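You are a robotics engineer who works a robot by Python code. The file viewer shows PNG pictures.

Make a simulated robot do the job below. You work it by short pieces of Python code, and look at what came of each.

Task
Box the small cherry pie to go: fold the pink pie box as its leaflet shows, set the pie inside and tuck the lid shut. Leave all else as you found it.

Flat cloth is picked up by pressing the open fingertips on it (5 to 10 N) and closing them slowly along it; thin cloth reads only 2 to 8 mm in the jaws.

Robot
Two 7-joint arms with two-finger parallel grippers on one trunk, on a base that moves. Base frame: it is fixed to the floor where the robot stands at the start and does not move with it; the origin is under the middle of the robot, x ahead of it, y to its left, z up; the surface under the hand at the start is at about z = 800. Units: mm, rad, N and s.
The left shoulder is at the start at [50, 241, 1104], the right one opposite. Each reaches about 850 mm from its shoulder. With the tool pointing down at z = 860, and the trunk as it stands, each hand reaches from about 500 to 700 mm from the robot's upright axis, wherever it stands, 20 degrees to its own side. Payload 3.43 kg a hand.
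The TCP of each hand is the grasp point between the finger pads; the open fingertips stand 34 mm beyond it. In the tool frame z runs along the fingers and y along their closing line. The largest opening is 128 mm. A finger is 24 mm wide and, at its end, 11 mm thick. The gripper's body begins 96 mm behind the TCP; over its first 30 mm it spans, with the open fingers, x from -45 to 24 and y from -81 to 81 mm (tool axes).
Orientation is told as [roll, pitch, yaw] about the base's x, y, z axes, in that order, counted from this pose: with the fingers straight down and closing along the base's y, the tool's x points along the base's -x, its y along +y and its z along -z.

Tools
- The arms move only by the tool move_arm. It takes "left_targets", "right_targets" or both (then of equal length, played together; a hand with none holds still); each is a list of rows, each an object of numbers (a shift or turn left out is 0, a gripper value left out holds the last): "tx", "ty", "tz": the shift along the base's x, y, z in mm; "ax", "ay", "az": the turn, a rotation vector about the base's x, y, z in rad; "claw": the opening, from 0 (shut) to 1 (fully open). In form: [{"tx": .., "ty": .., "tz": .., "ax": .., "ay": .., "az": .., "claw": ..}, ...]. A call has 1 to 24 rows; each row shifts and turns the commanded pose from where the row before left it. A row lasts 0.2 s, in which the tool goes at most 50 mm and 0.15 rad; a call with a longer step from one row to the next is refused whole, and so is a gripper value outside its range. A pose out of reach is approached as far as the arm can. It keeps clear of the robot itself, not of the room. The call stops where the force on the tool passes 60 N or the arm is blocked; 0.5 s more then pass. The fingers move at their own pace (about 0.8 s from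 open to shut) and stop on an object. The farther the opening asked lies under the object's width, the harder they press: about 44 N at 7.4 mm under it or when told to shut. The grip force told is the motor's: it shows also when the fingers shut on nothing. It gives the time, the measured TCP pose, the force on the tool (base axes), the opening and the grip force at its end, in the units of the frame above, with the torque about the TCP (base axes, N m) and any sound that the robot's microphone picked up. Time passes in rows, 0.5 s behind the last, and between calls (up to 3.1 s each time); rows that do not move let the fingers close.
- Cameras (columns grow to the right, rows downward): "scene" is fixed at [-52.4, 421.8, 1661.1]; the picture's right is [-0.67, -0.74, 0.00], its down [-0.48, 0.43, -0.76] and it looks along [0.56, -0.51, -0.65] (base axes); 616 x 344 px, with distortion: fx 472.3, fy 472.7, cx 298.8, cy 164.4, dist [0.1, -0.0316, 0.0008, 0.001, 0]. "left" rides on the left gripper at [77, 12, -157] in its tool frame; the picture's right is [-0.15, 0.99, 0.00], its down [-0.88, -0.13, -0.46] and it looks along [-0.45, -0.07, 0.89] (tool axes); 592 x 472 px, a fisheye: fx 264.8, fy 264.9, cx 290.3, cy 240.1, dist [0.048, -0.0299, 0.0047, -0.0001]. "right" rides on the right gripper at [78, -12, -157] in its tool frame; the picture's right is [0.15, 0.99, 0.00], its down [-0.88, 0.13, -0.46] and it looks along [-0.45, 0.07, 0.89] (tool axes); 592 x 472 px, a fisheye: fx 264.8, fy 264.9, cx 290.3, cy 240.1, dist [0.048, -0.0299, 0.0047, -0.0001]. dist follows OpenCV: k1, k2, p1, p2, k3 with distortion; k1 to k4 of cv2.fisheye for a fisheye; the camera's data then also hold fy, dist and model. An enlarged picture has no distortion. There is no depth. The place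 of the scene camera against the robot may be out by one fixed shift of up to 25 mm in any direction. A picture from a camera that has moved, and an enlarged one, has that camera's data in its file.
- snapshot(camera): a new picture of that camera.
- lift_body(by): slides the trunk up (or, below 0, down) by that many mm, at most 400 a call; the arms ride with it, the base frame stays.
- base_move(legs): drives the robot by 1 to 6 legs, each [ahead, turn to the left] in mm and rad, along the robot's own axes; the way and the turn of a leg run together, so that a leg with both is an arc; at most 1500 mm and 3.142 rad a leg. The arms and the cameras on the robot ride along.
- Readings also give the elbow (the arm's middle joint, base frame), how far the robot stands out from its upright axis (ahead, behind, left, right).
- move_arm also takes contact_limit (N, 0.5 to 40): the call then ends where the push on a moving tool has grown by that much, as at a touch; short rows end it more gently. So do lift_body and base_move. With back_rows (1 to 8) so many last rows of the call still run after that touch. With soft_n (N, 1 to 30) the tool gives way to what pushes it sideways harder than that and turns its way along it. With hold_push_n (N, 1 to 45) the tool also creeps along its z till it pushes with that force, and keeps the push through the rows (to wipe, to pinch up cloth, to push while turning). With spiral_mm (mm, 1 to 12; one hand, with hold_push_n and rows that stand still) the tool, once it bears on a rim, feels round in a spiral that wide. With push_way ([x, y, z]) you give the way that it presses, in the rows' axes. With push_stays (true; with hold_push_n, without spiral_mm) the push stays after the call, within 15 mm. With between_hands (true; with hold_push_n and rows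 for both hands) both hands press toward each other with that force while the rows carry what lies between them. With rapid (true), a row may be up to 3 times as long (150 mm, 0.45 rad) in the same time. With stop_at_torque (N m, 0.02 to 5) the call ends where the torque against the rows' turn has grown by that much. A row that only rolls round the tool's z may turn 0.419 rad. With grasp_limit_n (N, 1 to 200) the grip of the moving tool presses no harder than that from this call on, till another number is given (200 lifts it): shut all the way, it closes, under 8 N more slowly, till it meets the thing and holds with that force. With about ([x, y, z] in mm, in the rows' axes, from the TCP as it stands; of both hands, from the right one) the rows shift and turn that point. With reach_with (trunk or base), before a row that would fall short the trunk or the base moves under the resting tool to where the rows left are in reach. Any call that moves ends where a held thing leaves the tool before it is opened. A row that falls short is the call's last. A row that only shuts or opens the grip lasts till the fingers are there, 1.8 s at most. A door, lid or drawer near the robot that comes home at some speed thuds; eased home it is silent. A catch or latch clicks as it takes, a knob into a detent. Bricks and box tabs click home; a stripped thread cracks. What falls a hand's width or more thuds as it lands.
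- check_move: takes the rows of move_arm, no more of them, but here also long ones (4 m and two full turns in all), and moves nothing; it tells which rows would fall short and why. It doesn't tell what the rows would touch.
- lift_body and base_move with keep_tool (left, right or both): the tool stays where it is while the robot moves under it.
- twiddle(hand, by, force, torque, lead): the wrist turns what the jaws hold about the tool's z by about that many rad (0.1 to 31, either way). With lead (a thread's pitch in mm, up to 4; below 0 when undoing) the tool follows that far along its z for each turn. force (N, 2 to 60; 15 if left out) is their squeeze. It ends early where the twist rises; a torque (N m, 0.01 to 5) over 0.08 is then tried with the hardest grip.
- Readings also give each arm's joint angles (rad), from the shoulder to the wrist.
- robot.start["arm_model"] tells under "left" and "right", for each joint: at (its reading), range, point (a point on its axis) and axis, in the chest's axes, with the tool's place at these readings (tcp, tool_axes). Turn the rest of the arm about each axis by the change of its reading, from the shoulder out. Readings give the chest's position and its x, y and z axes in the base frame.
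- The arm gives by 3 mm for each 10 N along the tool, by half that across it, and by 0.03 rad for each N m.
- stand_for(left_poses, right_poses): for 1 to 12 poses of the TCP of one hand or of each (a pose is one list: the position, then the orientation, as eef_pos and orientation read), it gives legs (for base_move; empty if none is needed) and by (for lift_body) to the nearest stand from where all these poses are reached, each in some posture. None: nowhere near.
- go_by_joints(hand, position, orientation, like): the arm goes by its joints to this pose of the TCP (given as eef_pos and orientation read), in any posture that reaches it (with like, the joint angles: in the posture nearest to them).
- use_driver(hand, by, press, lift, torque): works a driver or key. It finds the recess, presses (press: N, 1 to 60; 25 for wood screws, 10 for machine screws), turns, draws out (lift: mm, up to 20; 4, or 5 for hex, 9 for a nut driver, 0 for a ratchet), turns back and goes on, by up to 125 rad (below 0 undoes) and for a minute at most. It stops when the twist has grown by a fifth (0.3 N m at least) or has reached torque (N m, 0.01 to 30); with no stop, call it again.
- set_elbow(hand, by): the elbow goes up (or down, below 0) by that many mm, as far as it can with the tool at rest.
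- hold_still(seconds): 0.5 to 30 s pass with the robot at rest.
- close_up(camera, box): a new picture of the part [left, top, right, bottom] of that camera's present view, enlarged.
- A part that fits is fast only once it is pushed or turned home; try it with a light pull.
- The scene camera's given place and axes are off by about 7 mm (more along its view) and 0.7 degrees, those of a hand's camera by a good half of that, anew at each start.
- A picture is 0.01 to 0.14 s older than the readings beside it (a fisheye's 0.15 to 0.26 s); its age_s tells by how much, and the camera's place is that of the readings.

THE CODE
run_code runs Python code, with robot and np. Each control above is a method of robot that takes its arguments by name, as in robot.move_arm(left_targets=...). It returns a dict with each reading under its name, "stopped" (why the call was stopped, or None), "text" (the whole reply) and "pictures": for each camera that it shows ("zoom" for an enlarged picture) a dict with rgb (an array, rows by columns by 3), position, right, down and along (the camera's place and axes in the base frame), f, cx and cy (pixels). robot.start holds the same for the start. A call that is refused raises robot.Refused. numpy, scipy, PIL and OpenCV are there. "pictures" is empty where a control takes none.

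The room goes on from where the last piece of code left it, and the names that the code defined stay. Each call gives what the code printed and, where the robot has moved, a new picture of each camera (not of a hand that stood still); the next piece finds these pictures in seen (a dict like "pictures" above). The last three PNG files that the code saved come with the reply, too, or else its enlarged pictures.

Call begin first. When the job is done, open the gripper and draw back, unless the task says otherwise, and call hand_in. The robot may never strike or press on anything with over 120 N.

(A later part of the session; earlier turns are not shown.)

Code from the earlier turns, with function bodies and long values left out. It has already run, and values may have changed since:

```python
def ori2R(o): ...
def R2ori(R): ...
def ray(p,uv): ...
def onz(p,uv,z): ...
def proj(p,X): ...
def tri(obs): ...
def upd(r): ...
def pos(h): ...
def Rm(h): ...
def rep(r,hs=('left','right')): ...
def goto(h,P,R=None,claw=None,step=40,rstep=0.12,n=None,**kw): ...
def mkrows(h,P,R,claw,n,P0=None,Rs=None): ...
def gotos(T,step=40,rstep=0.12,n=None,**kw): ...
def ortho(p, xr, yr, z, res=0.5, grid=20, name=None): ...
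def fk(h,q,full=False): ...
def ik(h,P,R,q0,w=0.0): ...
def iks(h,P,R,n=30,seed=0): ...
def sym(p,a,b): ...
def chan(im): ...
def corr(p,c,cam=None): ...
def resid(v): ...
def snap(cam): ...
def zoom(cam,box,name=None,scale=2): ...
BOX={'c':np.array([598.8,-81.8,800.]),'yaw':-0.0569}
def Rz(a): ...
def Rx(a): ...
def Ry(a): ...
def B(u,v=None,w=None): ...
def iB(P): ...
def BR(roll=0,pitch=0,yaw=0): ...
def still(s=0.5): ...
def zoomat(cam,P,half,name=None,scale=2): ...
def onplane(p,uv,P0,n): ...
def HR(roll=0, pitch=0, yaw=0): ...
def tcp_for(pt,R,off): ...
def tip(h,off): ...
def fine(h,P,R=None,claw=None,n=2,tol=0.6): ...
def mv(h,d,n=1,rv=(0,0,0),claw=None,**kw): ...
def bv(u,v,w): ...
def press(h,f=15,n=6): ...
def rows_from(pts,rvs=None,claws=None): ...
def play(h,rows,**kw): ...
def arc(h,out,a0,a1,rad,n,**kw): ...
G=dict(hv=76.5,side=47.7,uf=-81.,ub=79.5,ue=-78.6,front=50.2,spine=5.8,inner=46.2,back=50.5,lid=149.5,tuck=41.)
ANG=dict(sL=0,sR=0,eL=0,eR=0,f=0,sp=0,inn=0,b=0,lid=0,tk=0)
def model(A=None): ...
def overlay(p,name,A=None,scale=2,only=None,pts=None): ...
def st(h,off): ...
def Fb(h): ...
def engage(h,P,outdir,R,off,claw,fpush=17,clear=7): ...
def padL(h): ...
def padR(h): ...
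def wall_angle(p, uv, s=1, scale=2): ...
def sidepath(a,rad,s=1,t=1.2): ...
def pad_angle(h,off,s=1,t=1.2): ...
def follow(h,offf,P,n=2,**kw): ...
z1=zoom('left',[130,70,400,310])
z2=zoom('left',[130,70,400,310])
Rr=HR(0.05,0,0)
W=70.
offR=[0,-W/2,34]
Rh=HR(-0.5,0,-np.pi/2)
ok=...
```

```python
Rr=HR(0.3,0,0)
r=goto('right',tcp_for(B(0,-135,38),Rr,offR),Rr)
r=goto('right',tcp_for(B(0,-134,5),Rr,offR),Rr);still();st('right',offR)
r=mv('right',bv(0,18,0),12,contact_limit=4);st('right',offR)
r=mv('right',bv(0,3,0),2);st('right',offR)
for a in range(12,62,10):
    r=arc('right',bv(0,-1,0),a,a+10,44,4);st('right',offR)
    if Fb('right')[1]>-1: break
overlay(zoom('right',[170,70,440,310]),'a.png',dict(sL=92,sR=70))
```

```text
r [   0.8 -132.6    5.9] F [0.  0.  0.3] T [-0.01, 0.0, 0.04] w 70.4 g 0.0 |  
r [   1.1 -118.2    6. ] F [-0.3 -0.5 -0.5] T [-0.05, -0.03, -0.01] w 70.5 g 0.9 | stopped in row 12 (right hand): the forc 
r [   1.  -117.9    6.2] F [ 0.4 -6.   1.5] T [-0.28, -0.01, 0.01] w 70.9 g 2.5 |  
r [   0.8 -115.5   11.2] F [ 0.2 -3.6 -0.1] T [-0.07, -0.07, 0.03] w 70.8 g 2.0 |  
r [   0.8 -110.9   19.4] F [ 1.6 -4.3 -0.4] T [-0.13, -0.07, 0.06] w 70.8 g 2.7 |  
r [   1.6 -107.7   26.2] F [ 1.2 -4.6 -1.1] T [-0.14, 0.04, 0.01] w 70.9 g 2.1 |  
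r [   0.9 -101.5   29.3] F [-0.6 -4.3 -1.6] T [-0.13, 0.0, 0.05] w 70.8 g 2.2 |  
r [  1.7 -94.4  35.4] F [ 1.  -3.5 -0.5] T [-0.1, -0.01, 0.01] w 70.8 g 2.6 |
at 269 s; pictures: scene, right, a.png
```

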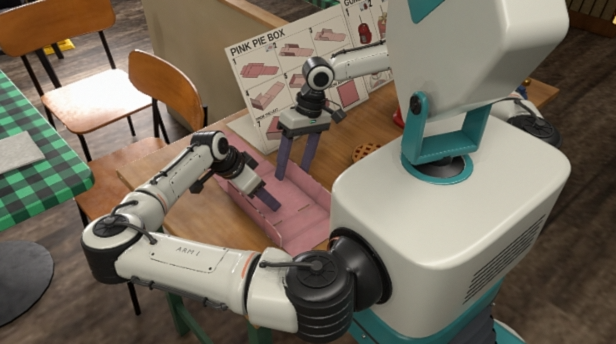

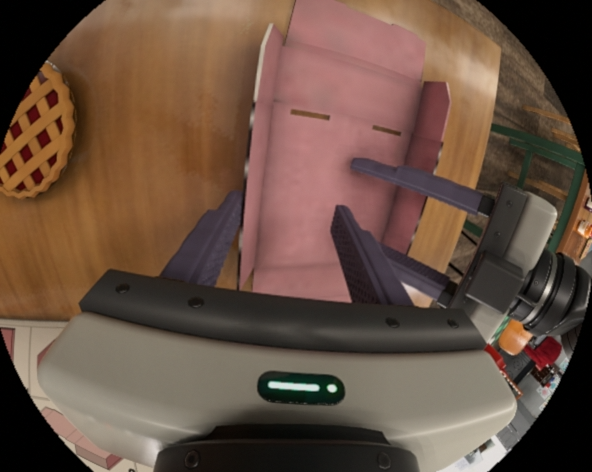

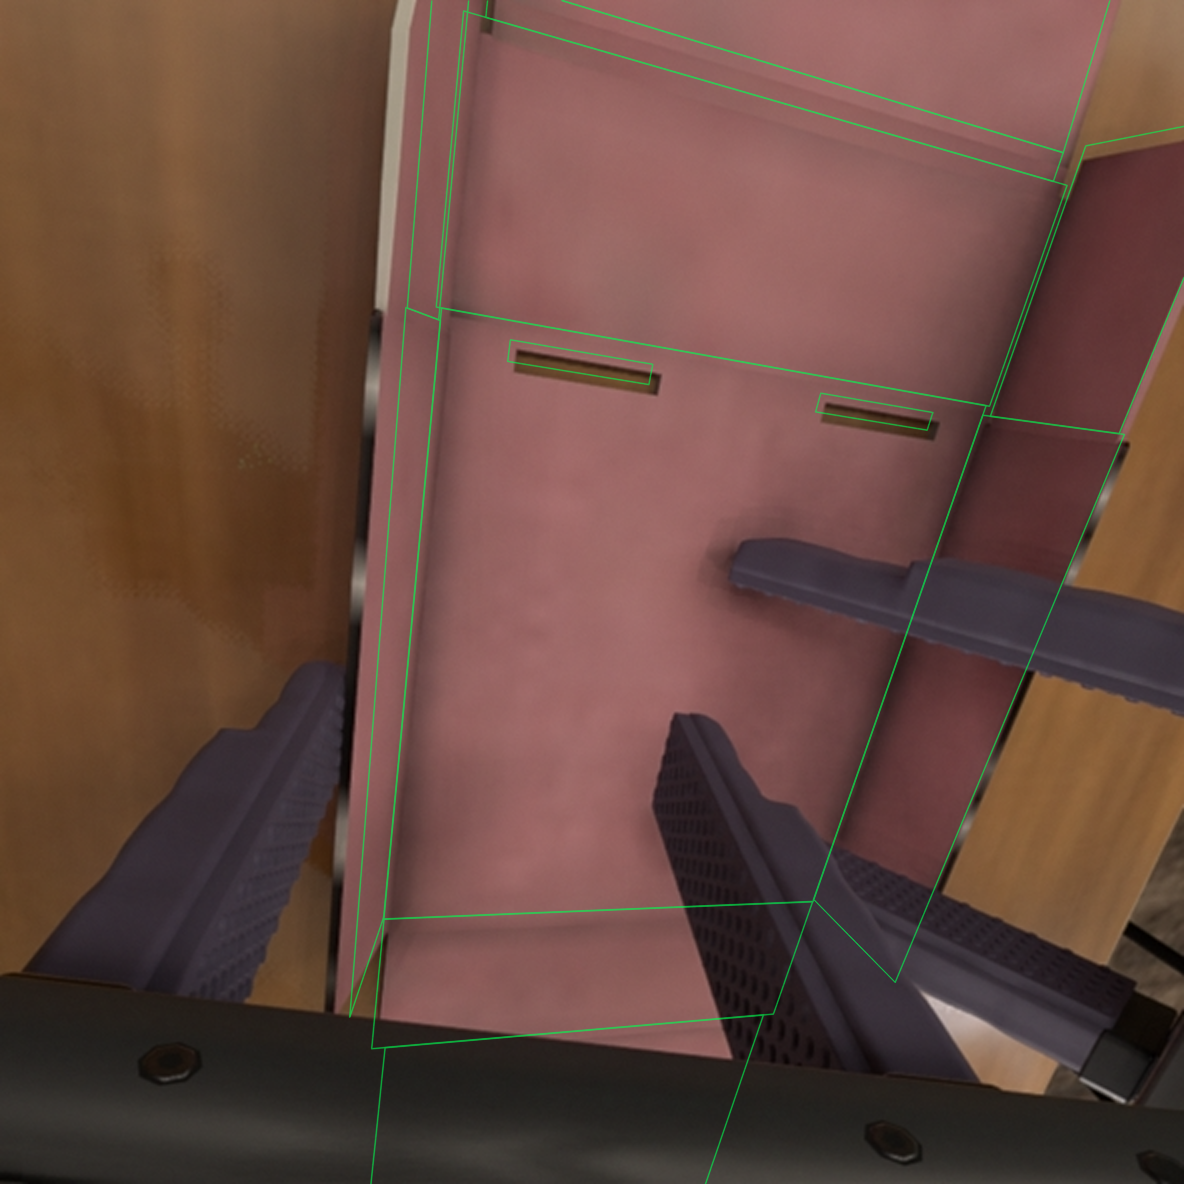

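```python
BOX['c']=B(1.5,1.3,0)
for w in (58,46,36,26):
    r=mv('right',[0,0,-0.5],2,claw=w/128);st('right',padR('right'))
for a in (100,112,120,125):
    r=follow('right',padR,B(sidepath(a,38,-1)),3);st('right',padR('right'));print(pad_angle('right',padR('right'),-1))
still();z1=zoom('right',[170,70,440,310]);overlay(z1,'a.png',dict(sL=92,sR=125))
for a in (110,90,72):
    r=follow('right',padR,B(sidepath(a,38,-1)),3)
still();z2=zoom('right',[170,70,440,310]);overlay(z2,'b.png',dict(sL=92,sR=90))
```

```text
r [  0.2 -90.3  37.5] F [ 1.2 -3.6  0.5] T [-0.12, 0.02, 0.06] w 58.2 g 1.5 |  
r [  0.1 -85.   38.7] F [ 0.9 -3.8  0.6] T [-0.2, -0.01, 0.02] w 46.7 g 1.5 |  
r [  0.1 -81.1  38.5] F [-0.4 -4.3 -0.2] T [-0.17, -0.04, 0.01] w 36.0 g 2.3 |  
r [ -0.4 -74.5  39.1] F [ 0.1 -3.3  0.6] T [-0.16, -0.01, 0.0] w 26.7 g 2.1 |  
r [ -0.3 -72.8  38.6] F [ 0.7 -4.1 -1.3] T [-0.17, 0.01, 0.01] w 26.5 g 2.5 |  
(np.float64(97.44138249071953), np.float64(37.82839002606114))
r [  0.1 -63.6  37.4] F [-0.8 -4.2  0.8] T [-0.17, 0.04, -0.03] w 26.4 g 1.9 |  
(np.float64(111.31184387181113), np.float64(38.58002602266579))
r [  0.6 -58.5  34.3] F [-0.9 -4.1  0.9] T [-0.17, 0.11, -0.03] w 26.6 g 2.2 |  
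(np.float64(120.23475783395432), np.float64(37.900140197231096))
r [  0.2 -56.   33.7] F [-0.1 -3.8  1.9] T [-0.19, 0.0, 0.02] w 26.4 g 1.9 |  
(np.float64(123.90754829732629), np.float64(38.56473688976479))
at 280 s; pictures: scene, right, a.png, b.png
```

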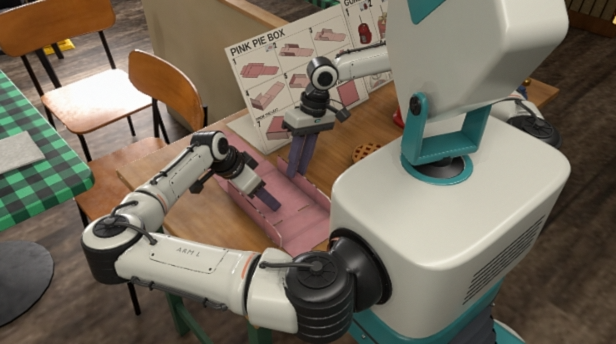

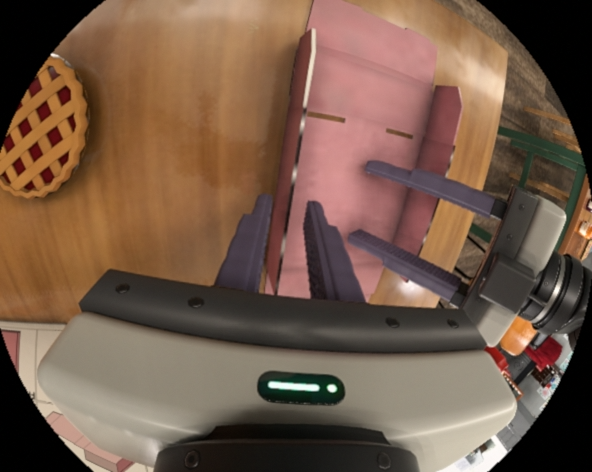

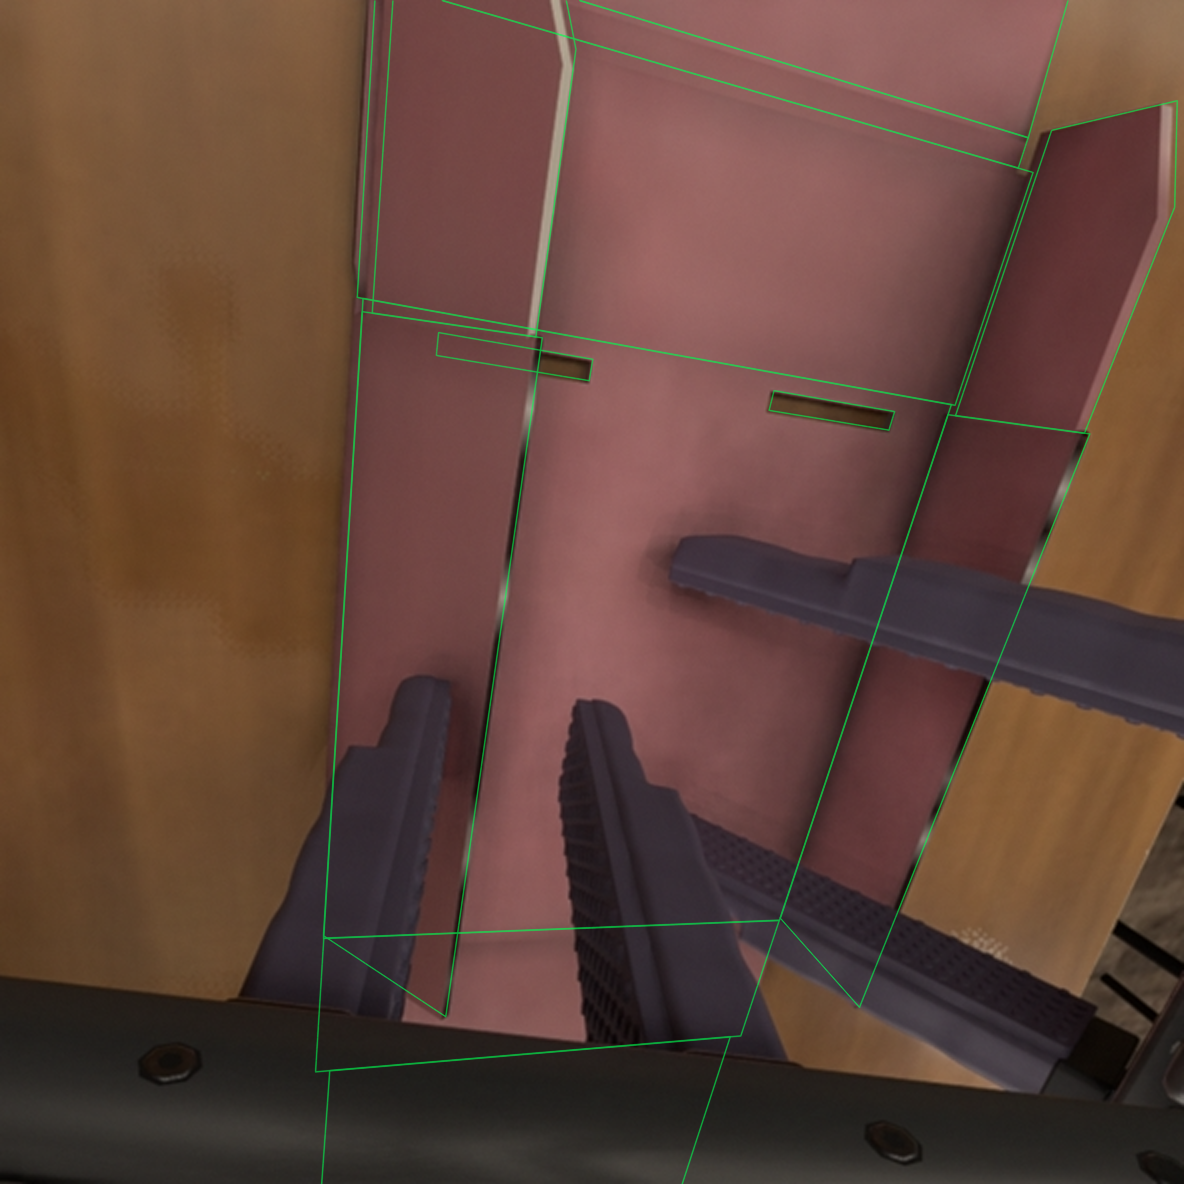

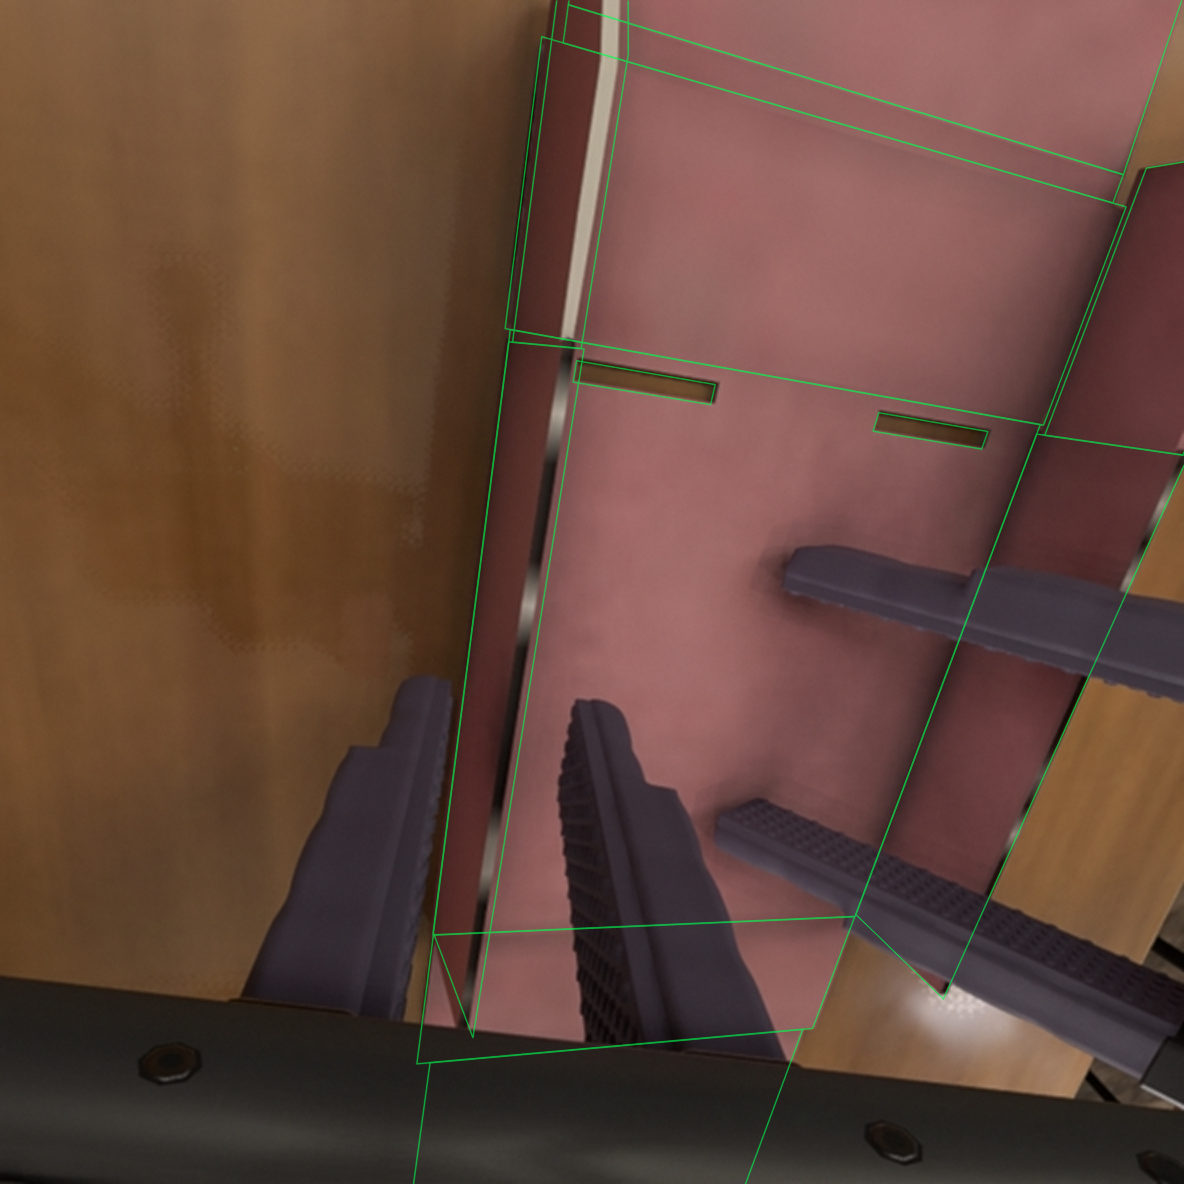

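```python
for a in (100,115,124,128):
    r=follow('right',padR,B(sidepath(a,38,-1)),3)
print(pad_angle('right',padR('right'),-1))
for a in (110,90,76):
    r=follow('right',padR,B(sidepath(a,38,-1)),3)
still();z2=zoom('right',[170,70,440,310]);overlay(z2,'b.png',dict(sL=92,sR=90))
r=mv('right',bv(0,-10,50),3)
def earpt(e,s,r=40,h=12,hu=11,hvv=12):
    e=np.radians(e);d=np.array([-np.cos(e),-s*np.sin(e)]);n=np.array([np.sin(e),-s*np.cos(e)])
    rc=2.5;sup=(hu-rc)*abs(n[0])+(hvv-rc)*abs(n[1])+rc
    c=np.array([G['ue'],s*G['hv']])+r*d-n*(sup+1)
    return np.r_[c,h]
Re=HR(0,0,np.pi/2);TIP=[0,0,34]
r=goto('right',tcp_for(B(-110,-125,90),Re,TIP),Re,0);st('right',TIP)
r=goto('right',tcp_for(B(earpt(-12,-1)),Re,TIP),Re,0);still();st('right',TIP)
overlay(snap('right'),'a.png',dict(sL=92,sR=90))
```

```text
(np.float64(125.91177961452892), np.float64(37.492376223280836))
r [-110.1 -127.7   90.9] F [-0.7 -0.2  1.4] T [0.03, 0.01, 0.0] w 0.0 g 33.2 |  
r [-113.7  -97.5   11.9] F [-0.2 -1.  -0.7] T [-0.01, 0.02, 0.02] w 0.0 g 33.0 |
at 293 s; pictures: scene, right, b.png, a.png
```

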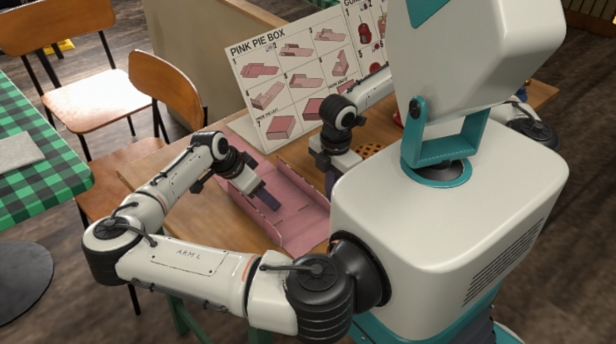

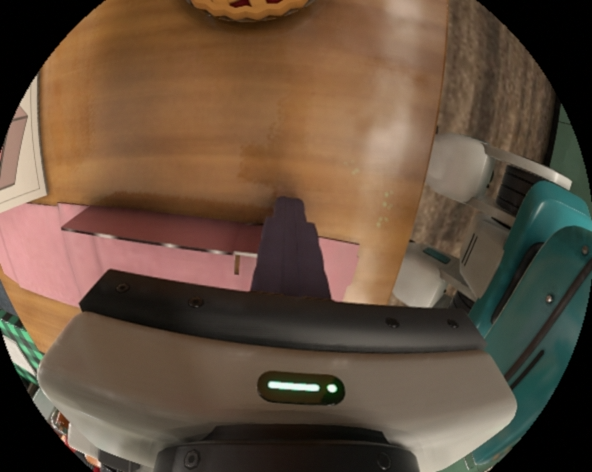

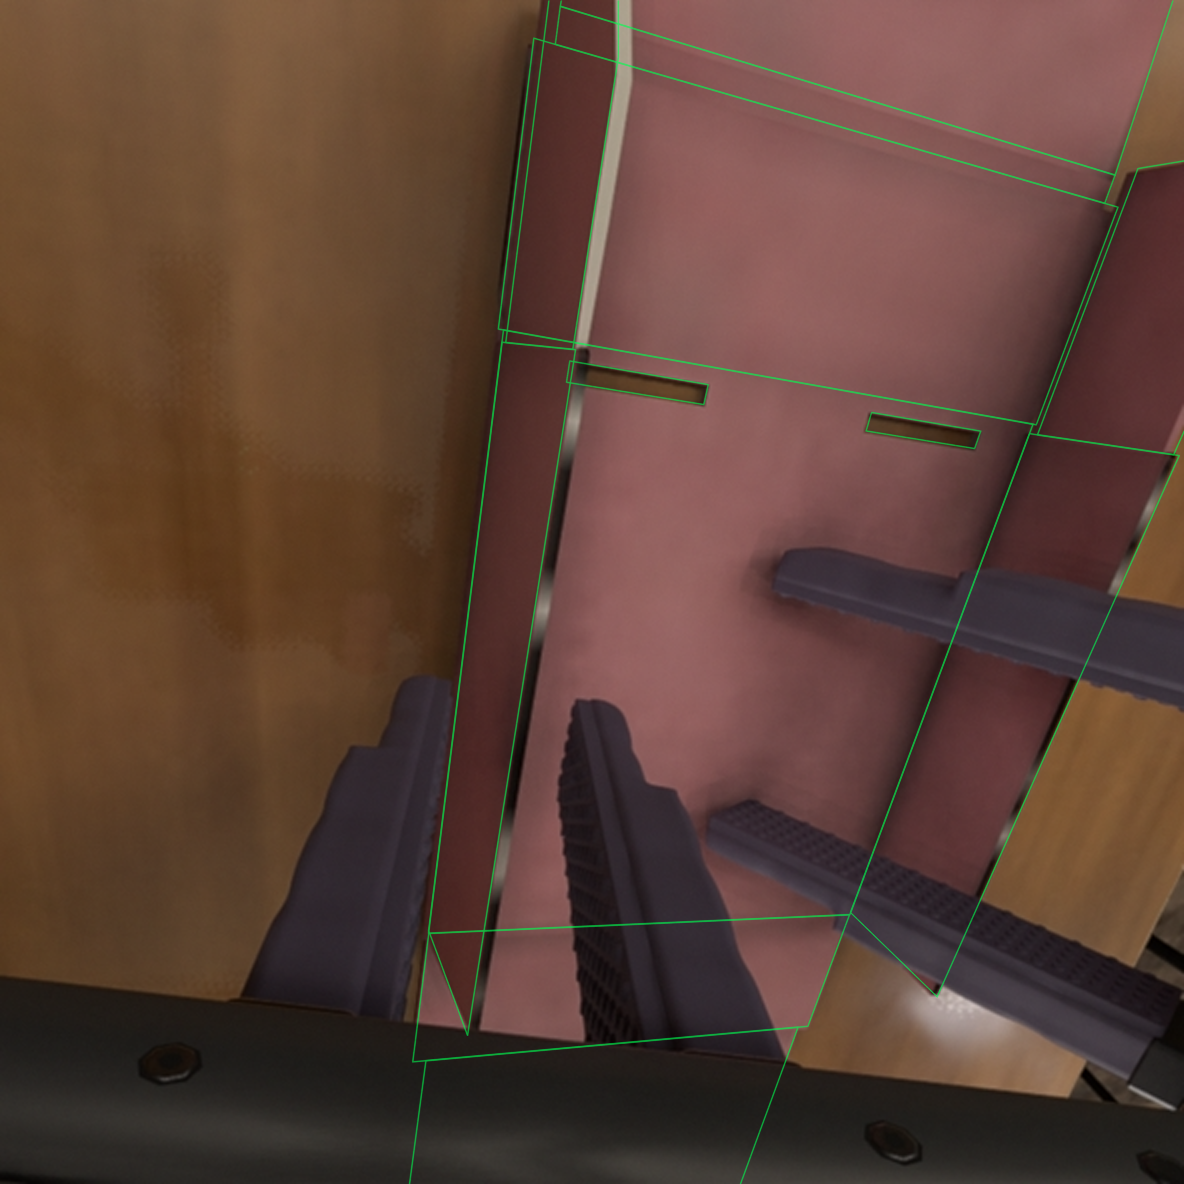

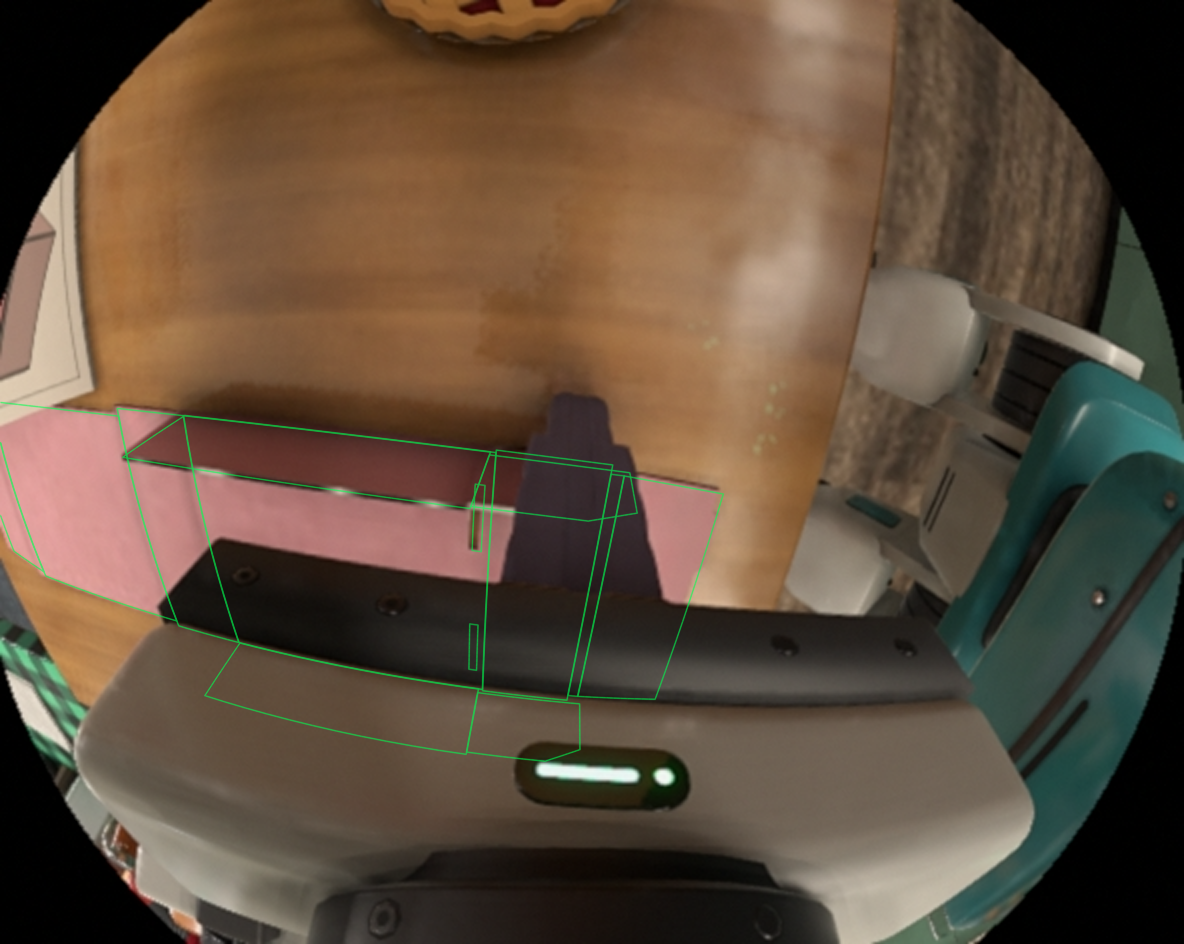

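```python
cT=lambda h:TIP
def sweep(h,pts,offf=cT,n=2,show=True,**kw):
    P0=tip(h,offf(h));rows=[]
    allp=[P0]
    for p in pts:
        allp+=list(np.linspace(allp[-1],p,n+1)[1:])
    rows=rows_from(allp)
    for i in range(0,len(rows),24):
        r=play(h,rows[i:i+24],**kw)
        if show: st(h,offf(h))
        if r['stopped']:break
    return r
for es in ((0,10,20,30),(40,50,60),(70,80,90),(100,110,118)):
    r=sweep('right',[B(earpt(e,-1)) for e in es],contact_limit=10)
    if r['stopped']:break
still();overlay(zoom('right',[150,120,420,330]),'a.png',dict(sL=92,sR=91,eR=118))
r=sweep('right',[B(earpt(e,-1)) for e in (105,90,75,60)]);still()
overlay(zoom('right',[150,120,420,330]),'b.png',dict(sL=92,sR=91,eR=85))
overlay(zoom('scene',[220,160,340,260]),'c.png',dict(sL=92,sR=91,eR=85))
```

```text
r [-122.6  -70.7   12.1] F [ 0.4 -1.6 -0.2] T [-0.06, 0.01, -0.03] w 0.0 g 33.2 |  
r [-112.7  -49.4   11.7] F [-0.2 -0.6  0. ] T [-0.03, 0.0, -0.02] w 0.0 g 32.8 |  
r [-90.5 -37.2  10.5] F [-1.6 -0.1  0.7] T [-0.05, 0.0, 0.0] w 0.0 g 33.0 |  
r [-74.  -35.4  13.9] F [-0.4  0.6  1.4] T [0.0, -0.04, 0.01] w 0.0 g 32.8 |  
r [-111.4  -48.3   10.7] F [-0.3  0.2  0.1] T [0.01, 0.01, 0.03] w 0.0 g 33.3 |
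at 303 s; pictures: scene, right, a.png, b.png, c.png
```

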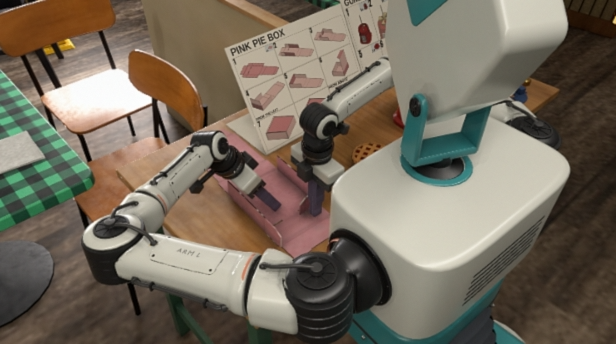

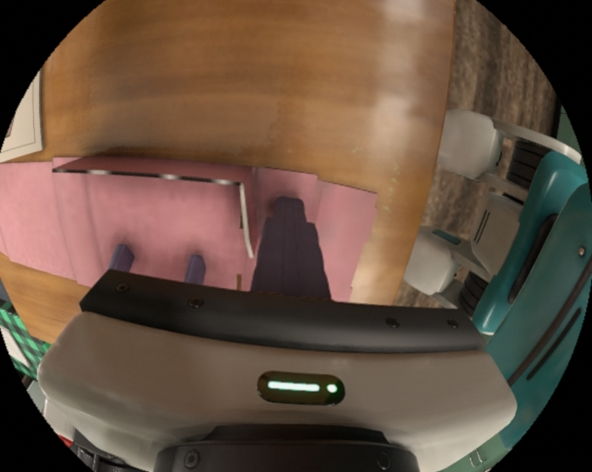

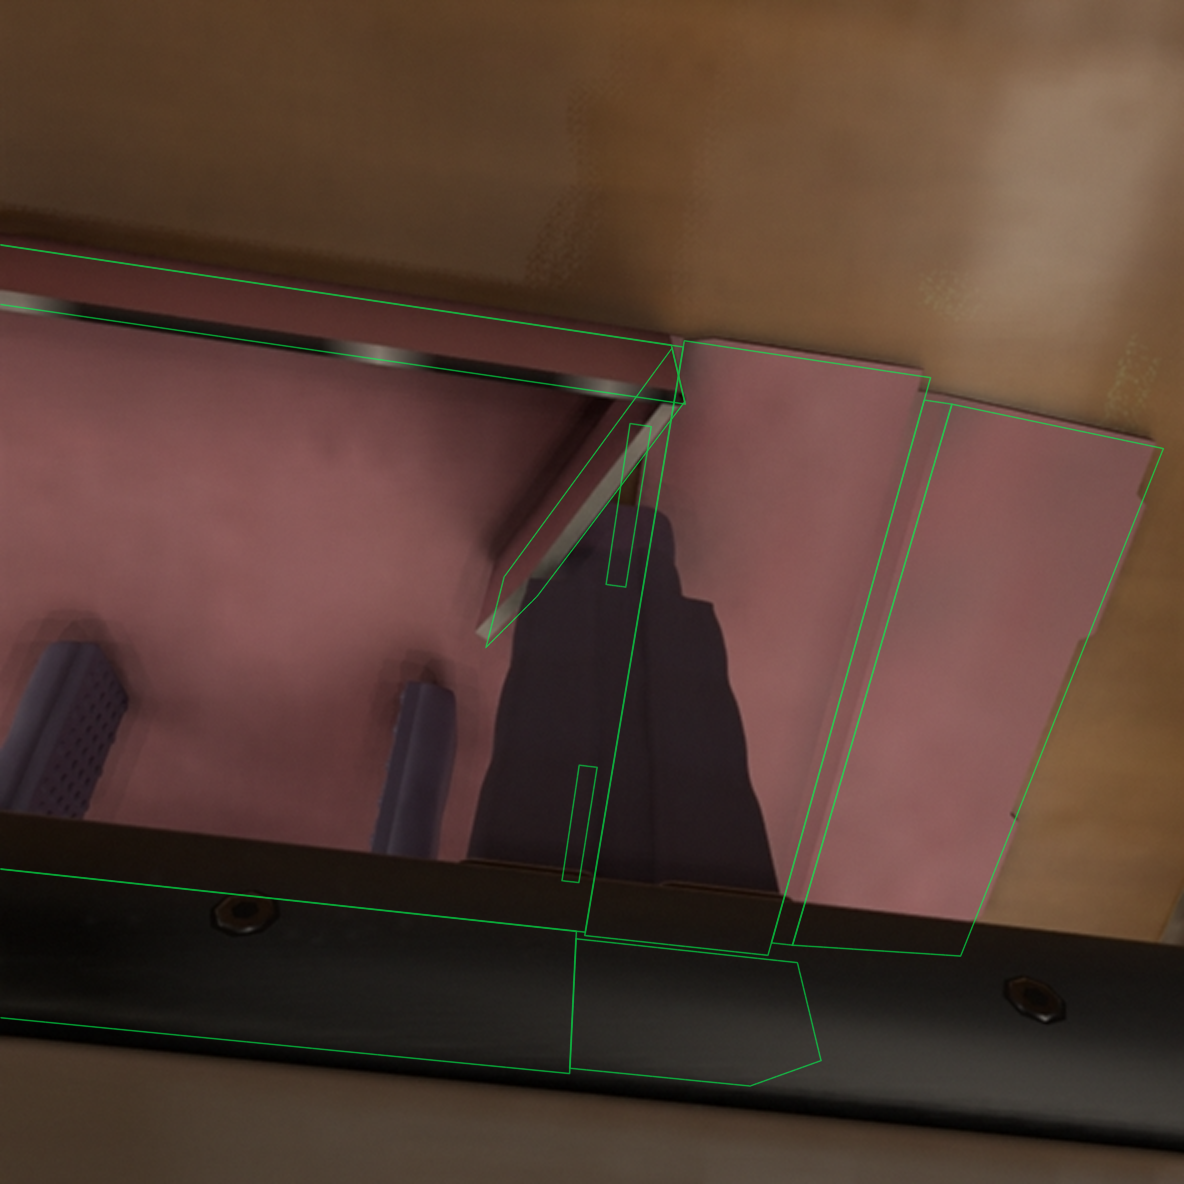

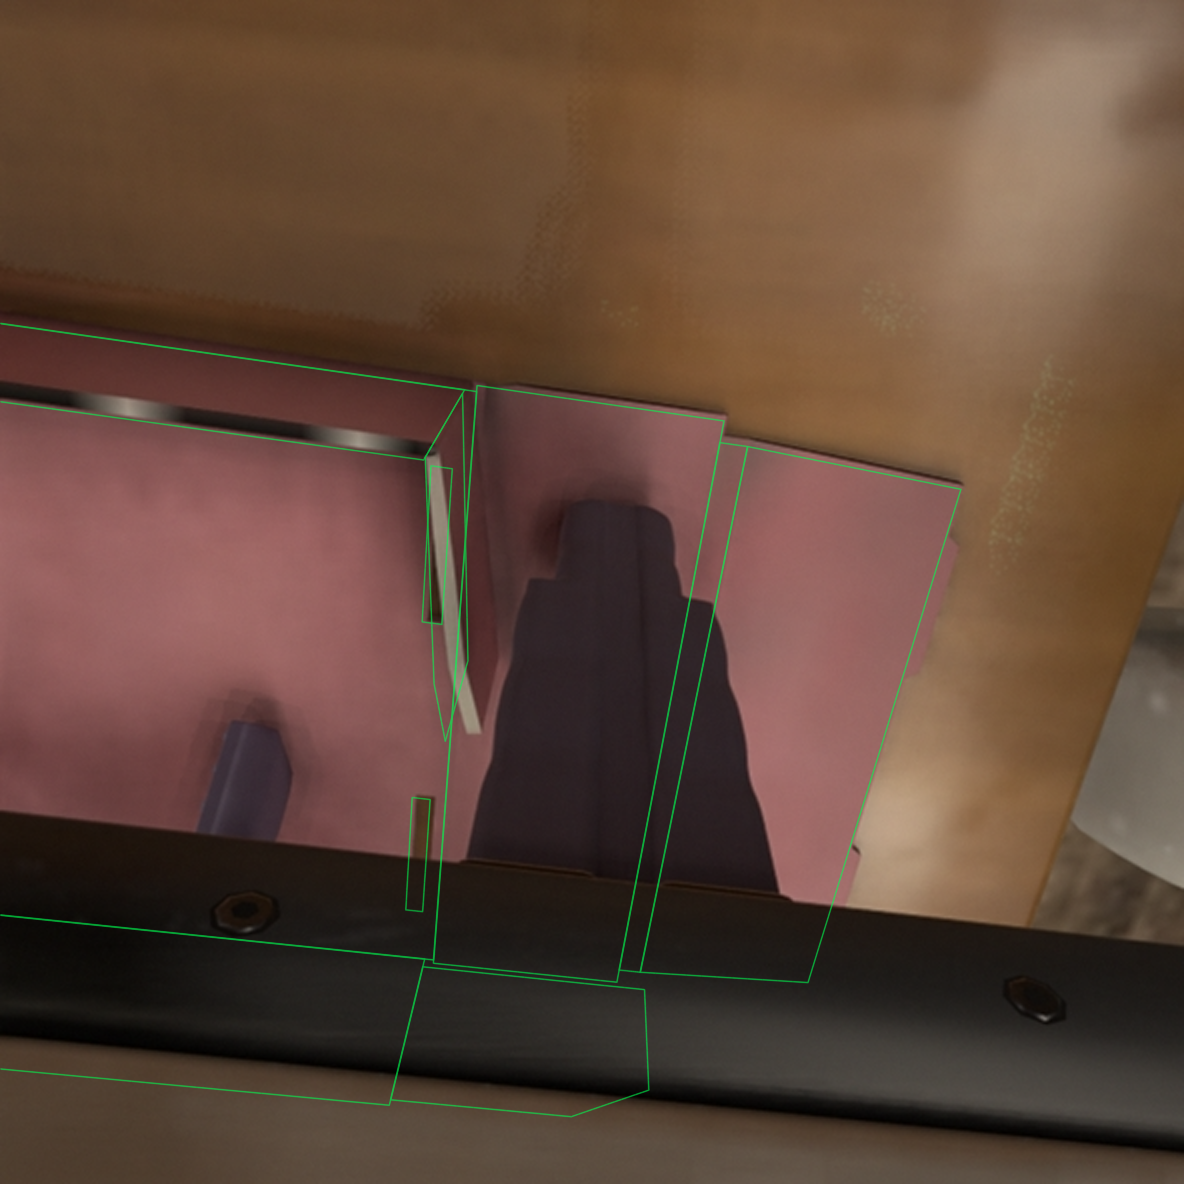

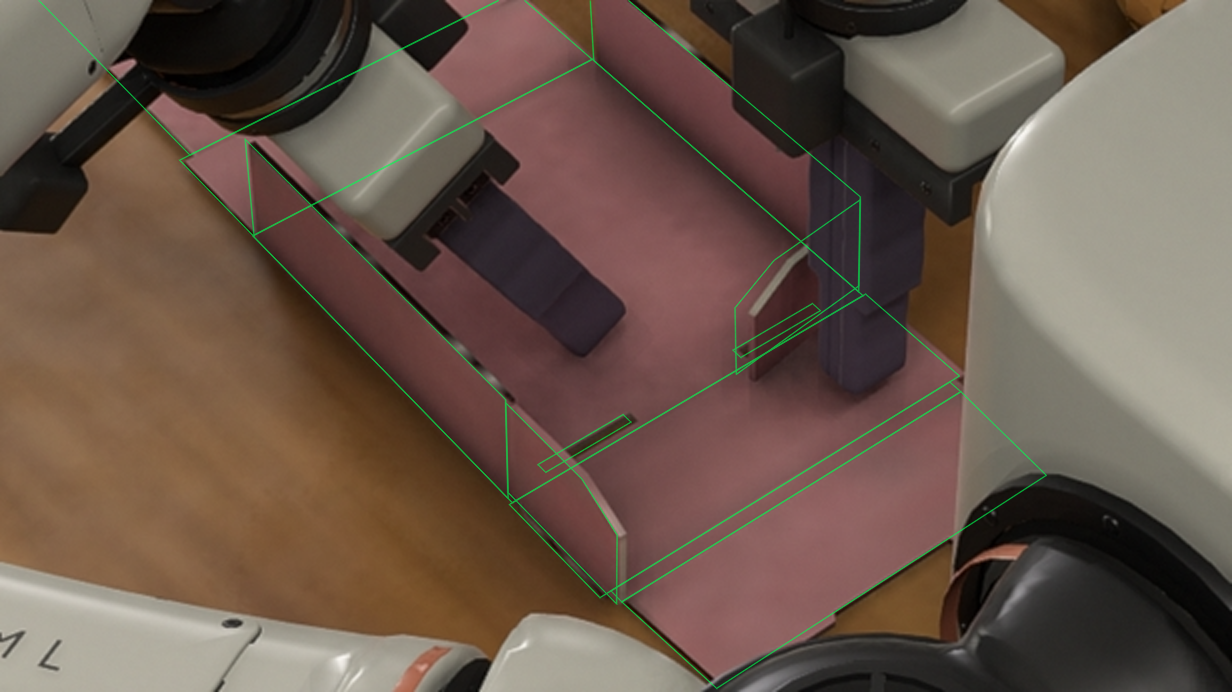

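```python
r=sweep('right',[B(earpt(e,-1)) for e in (75,90,105,115,125)],contact_limit=10)
r=sweep('right',[B(earpt(e,-1)) for e in (110,90,70)]);still()
overlay(zoom('right',[150,120,420,330]),'a.png',dict(sL=92,sR=91,eR=87))
r=mv('right',bv(-5,0,70),3)
r=goto('right',B(-60,-130,150))
r=mv('left',[0,0,70],4)
ReL=HR(0,0,-np.pi/2)
r=goto('left',tcp_for(B(-110,125,90),ReL,TIP),ReL,0)
Rh=HR(0.5,0,np.pi/2)
r=goto('right',tcp_for(B(10,-22,100),Rh,[12,0,34]),Rh,0.5)
r=goto('right',tcp_for(B(10,-22,10),Rh,[12,0,34]),Rh,0.5)
r=mv('right',[0,0,-14],14,contact_limit=3);st('right',[12,0,34])
r=press('right',15,6);st('right',[12,0,34])
r=goto('left',tcp_for(B(earpt(-12,1)),ReL,TIP),ReL,0);still();st('left',TIP)
overlay(zoom('left',[150,120,420,330]),'b.png',dict(sL=92,sR=91,eR=87))
```

```text
r [-69.3 -34.9  12. ] F [-0.5 -1.5  0.1] T [-0.02, 0.02, 0.0] w 0.0 g 32.9 |  
r [-106.6  -43.6   10.9] F [-0.2 -1.2  0. ] T [0.01, 0.03, 0.01] w 0.0 g 32.9 |  
r [ 10.2 -21.4   2.7] F [ 0.1 -0.6  0.6] T [0.01, 0.0, 0.01] w 64.1 g 0.0 | stopped in row 10 (right hand): the forc 
r [ 10.2 -21.3   2.2] F [-3.1 -1.8 13.9] T [0.01, 0.18, -0.01] w 64.1 g 0.0 |  
l [-113.2   97.3   11.6] F [-0.4 -0.   0.1] T [0.0, 0.04, -0.03] w 0.0 g 34.0 |
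at 322 s; pictures: scene, right, left, a.png, b.png
```

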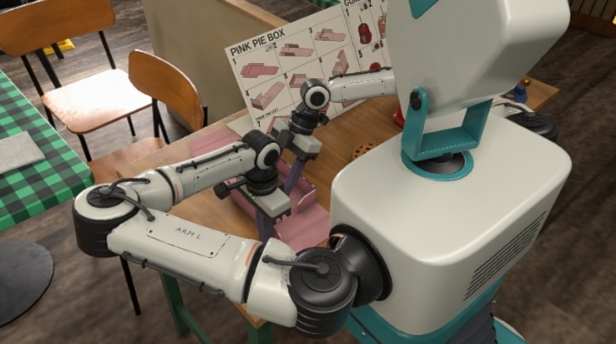

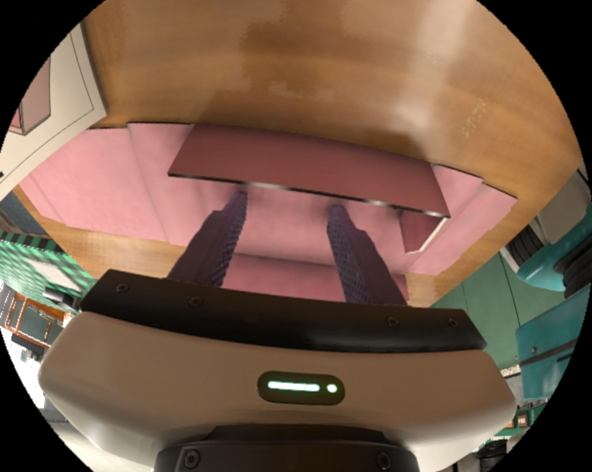

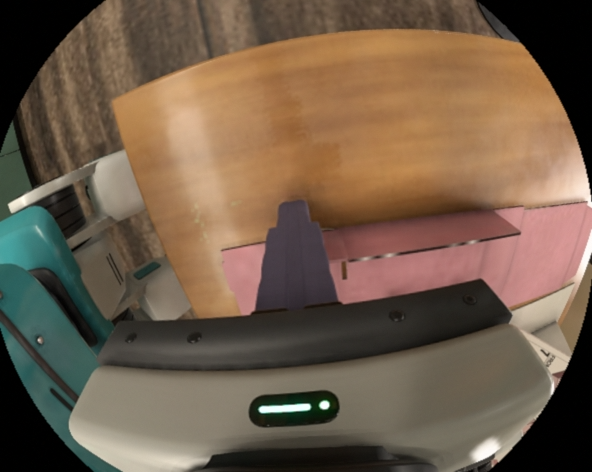

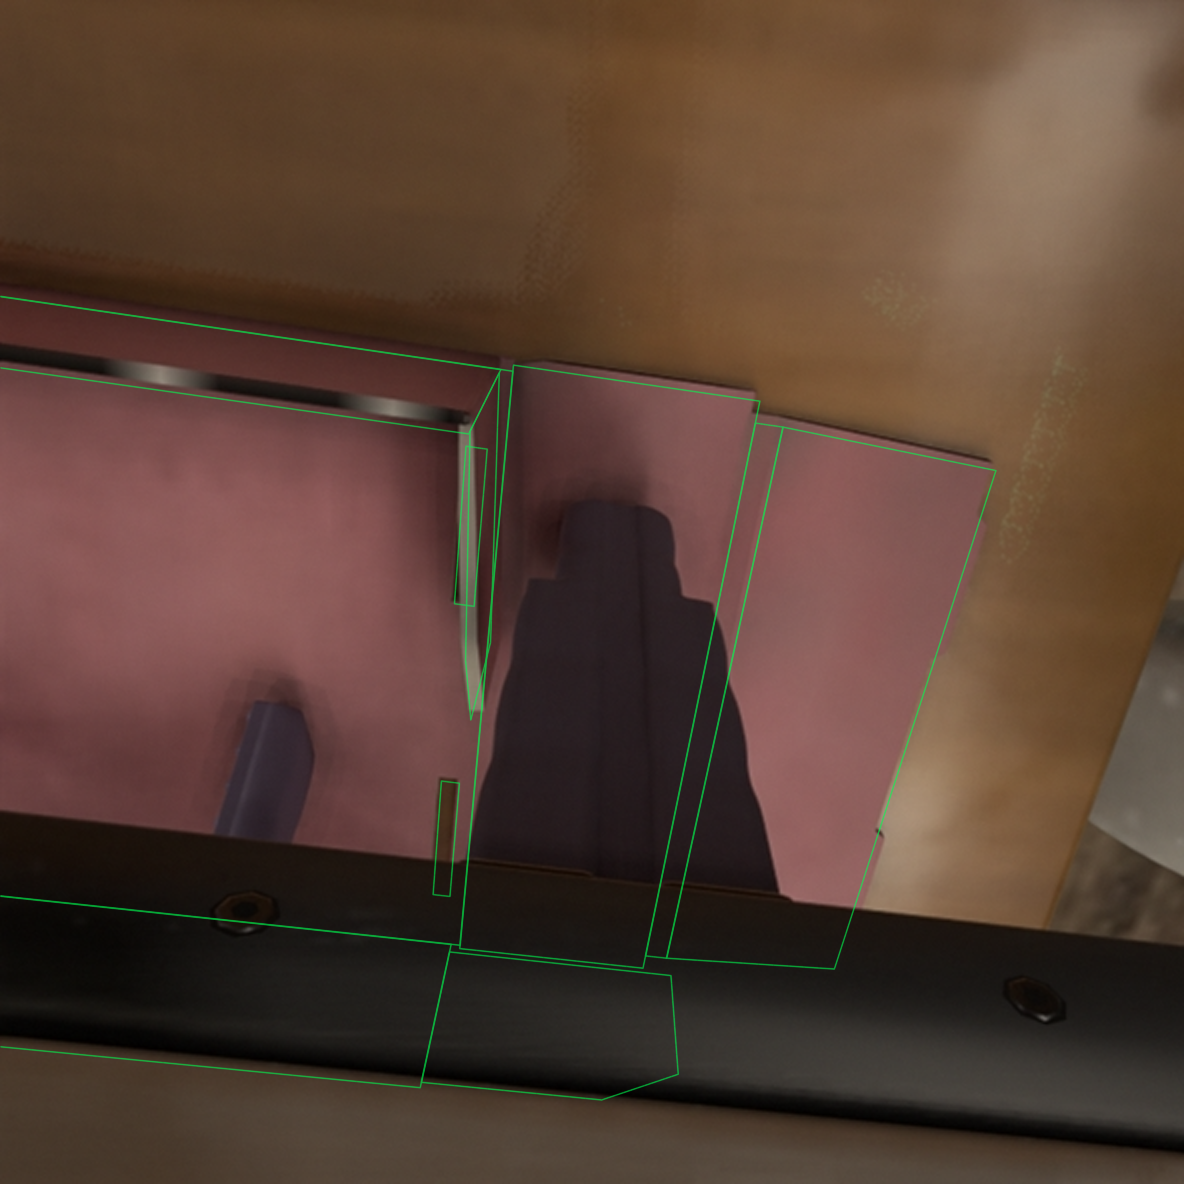

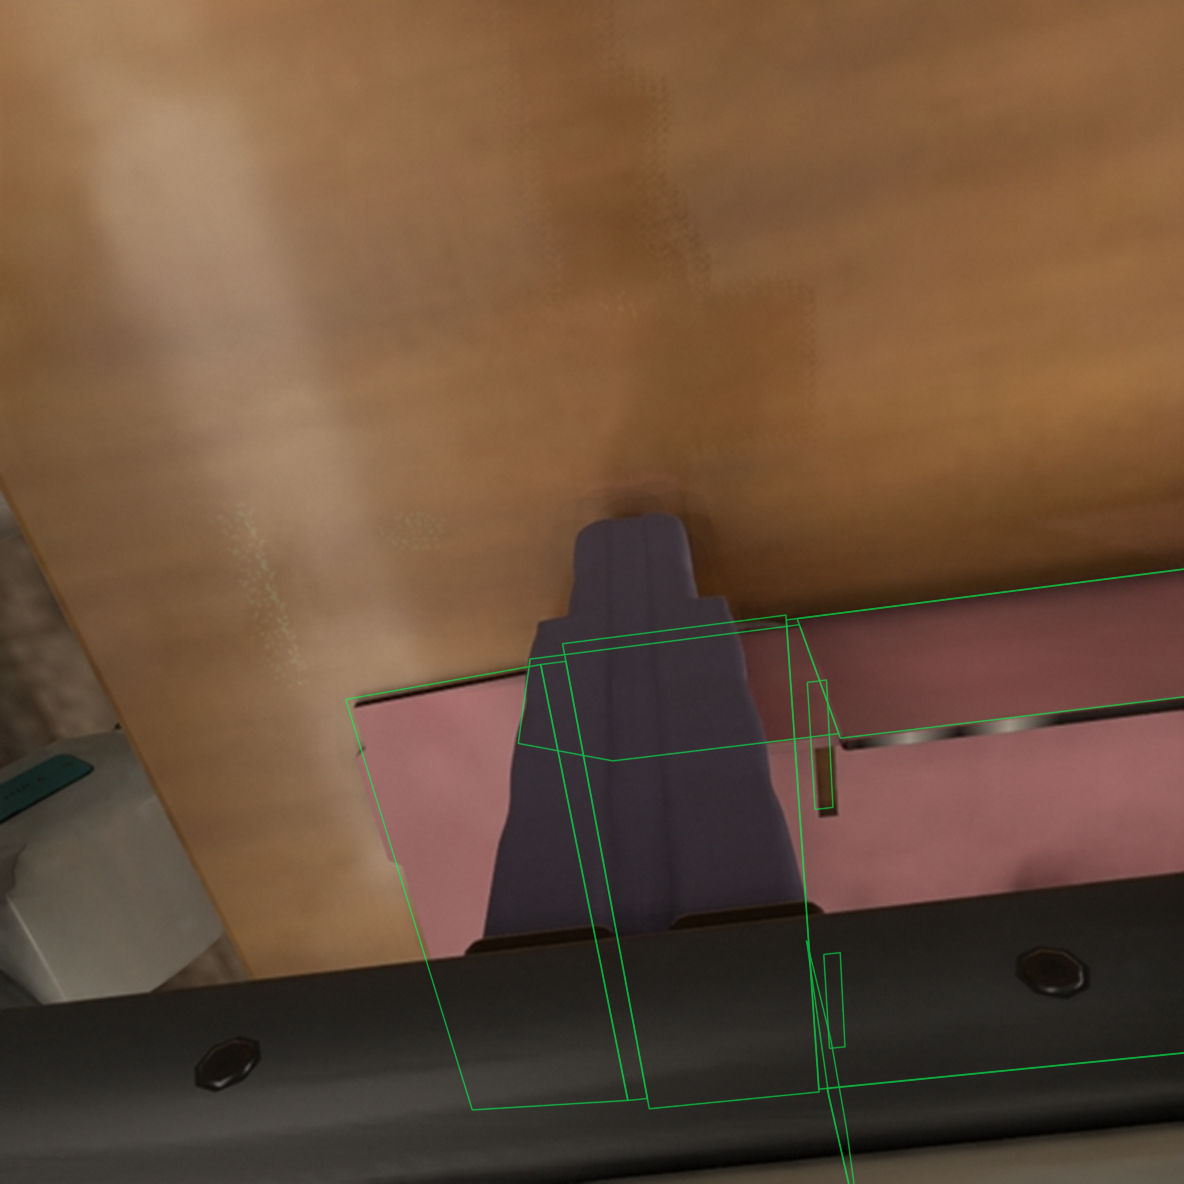

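```python
BOX['c']=B(0.3,-1.3,0)
for es in ((0,10,20,30),(40,50,60),(70,80,90),(100,110,118,124)):
    r=sweep('left',[B(earpt(e,1)) for e in es],contact_limit=10)
    if r['stopped']:break
still();overlay(zoom('left',[150,120,420,330]),'a.png',dict(sL=92,sR=91,eR=86,eL=124))
r=sweep('left',[B(earpt(e,1)) for e in (110,90,70)]);still()
r=mv('left',bv(-5,0,70),3)
r=goto('left',B(-90,90,130),HR(-0.2,0,-0.3));still()
ANG.update(sL=92,sR=91,eR=86,eL=86)
overlay(zoom('left',[100,90,370,330]),'b.png')
```

```text
l [-120.6   71.7   14.3] F [0.9 2.5 0.9] T [0.07, -0.05, 0.0] w 0.0 g 34.6 |  
l [-113.4   48.3   11.5] F [0.7 0.2 0.2] T [0.03, 0.04, -0.03] w 0.0 g 33.8 |  
l [-90.6  38.1  10.7] F [-0.5  0.5 -0.1] T [0.02, -0.01, -0.03] w 0.0 g 34.5 |  
l [-70.1  33.4  12.8] F [-1.8  0.6  1.2] T [-0.04, 0.02, 0.03] w 0.0 g 34.2 |  
l [-106.1   45.4   11. ] F [ 0.2  0.3 -0.7] T [-0.02, 0.01, 0.02] w 0.0 g 34.4 |
at 336 s; pictures: scene, left, a.png, b.png
```

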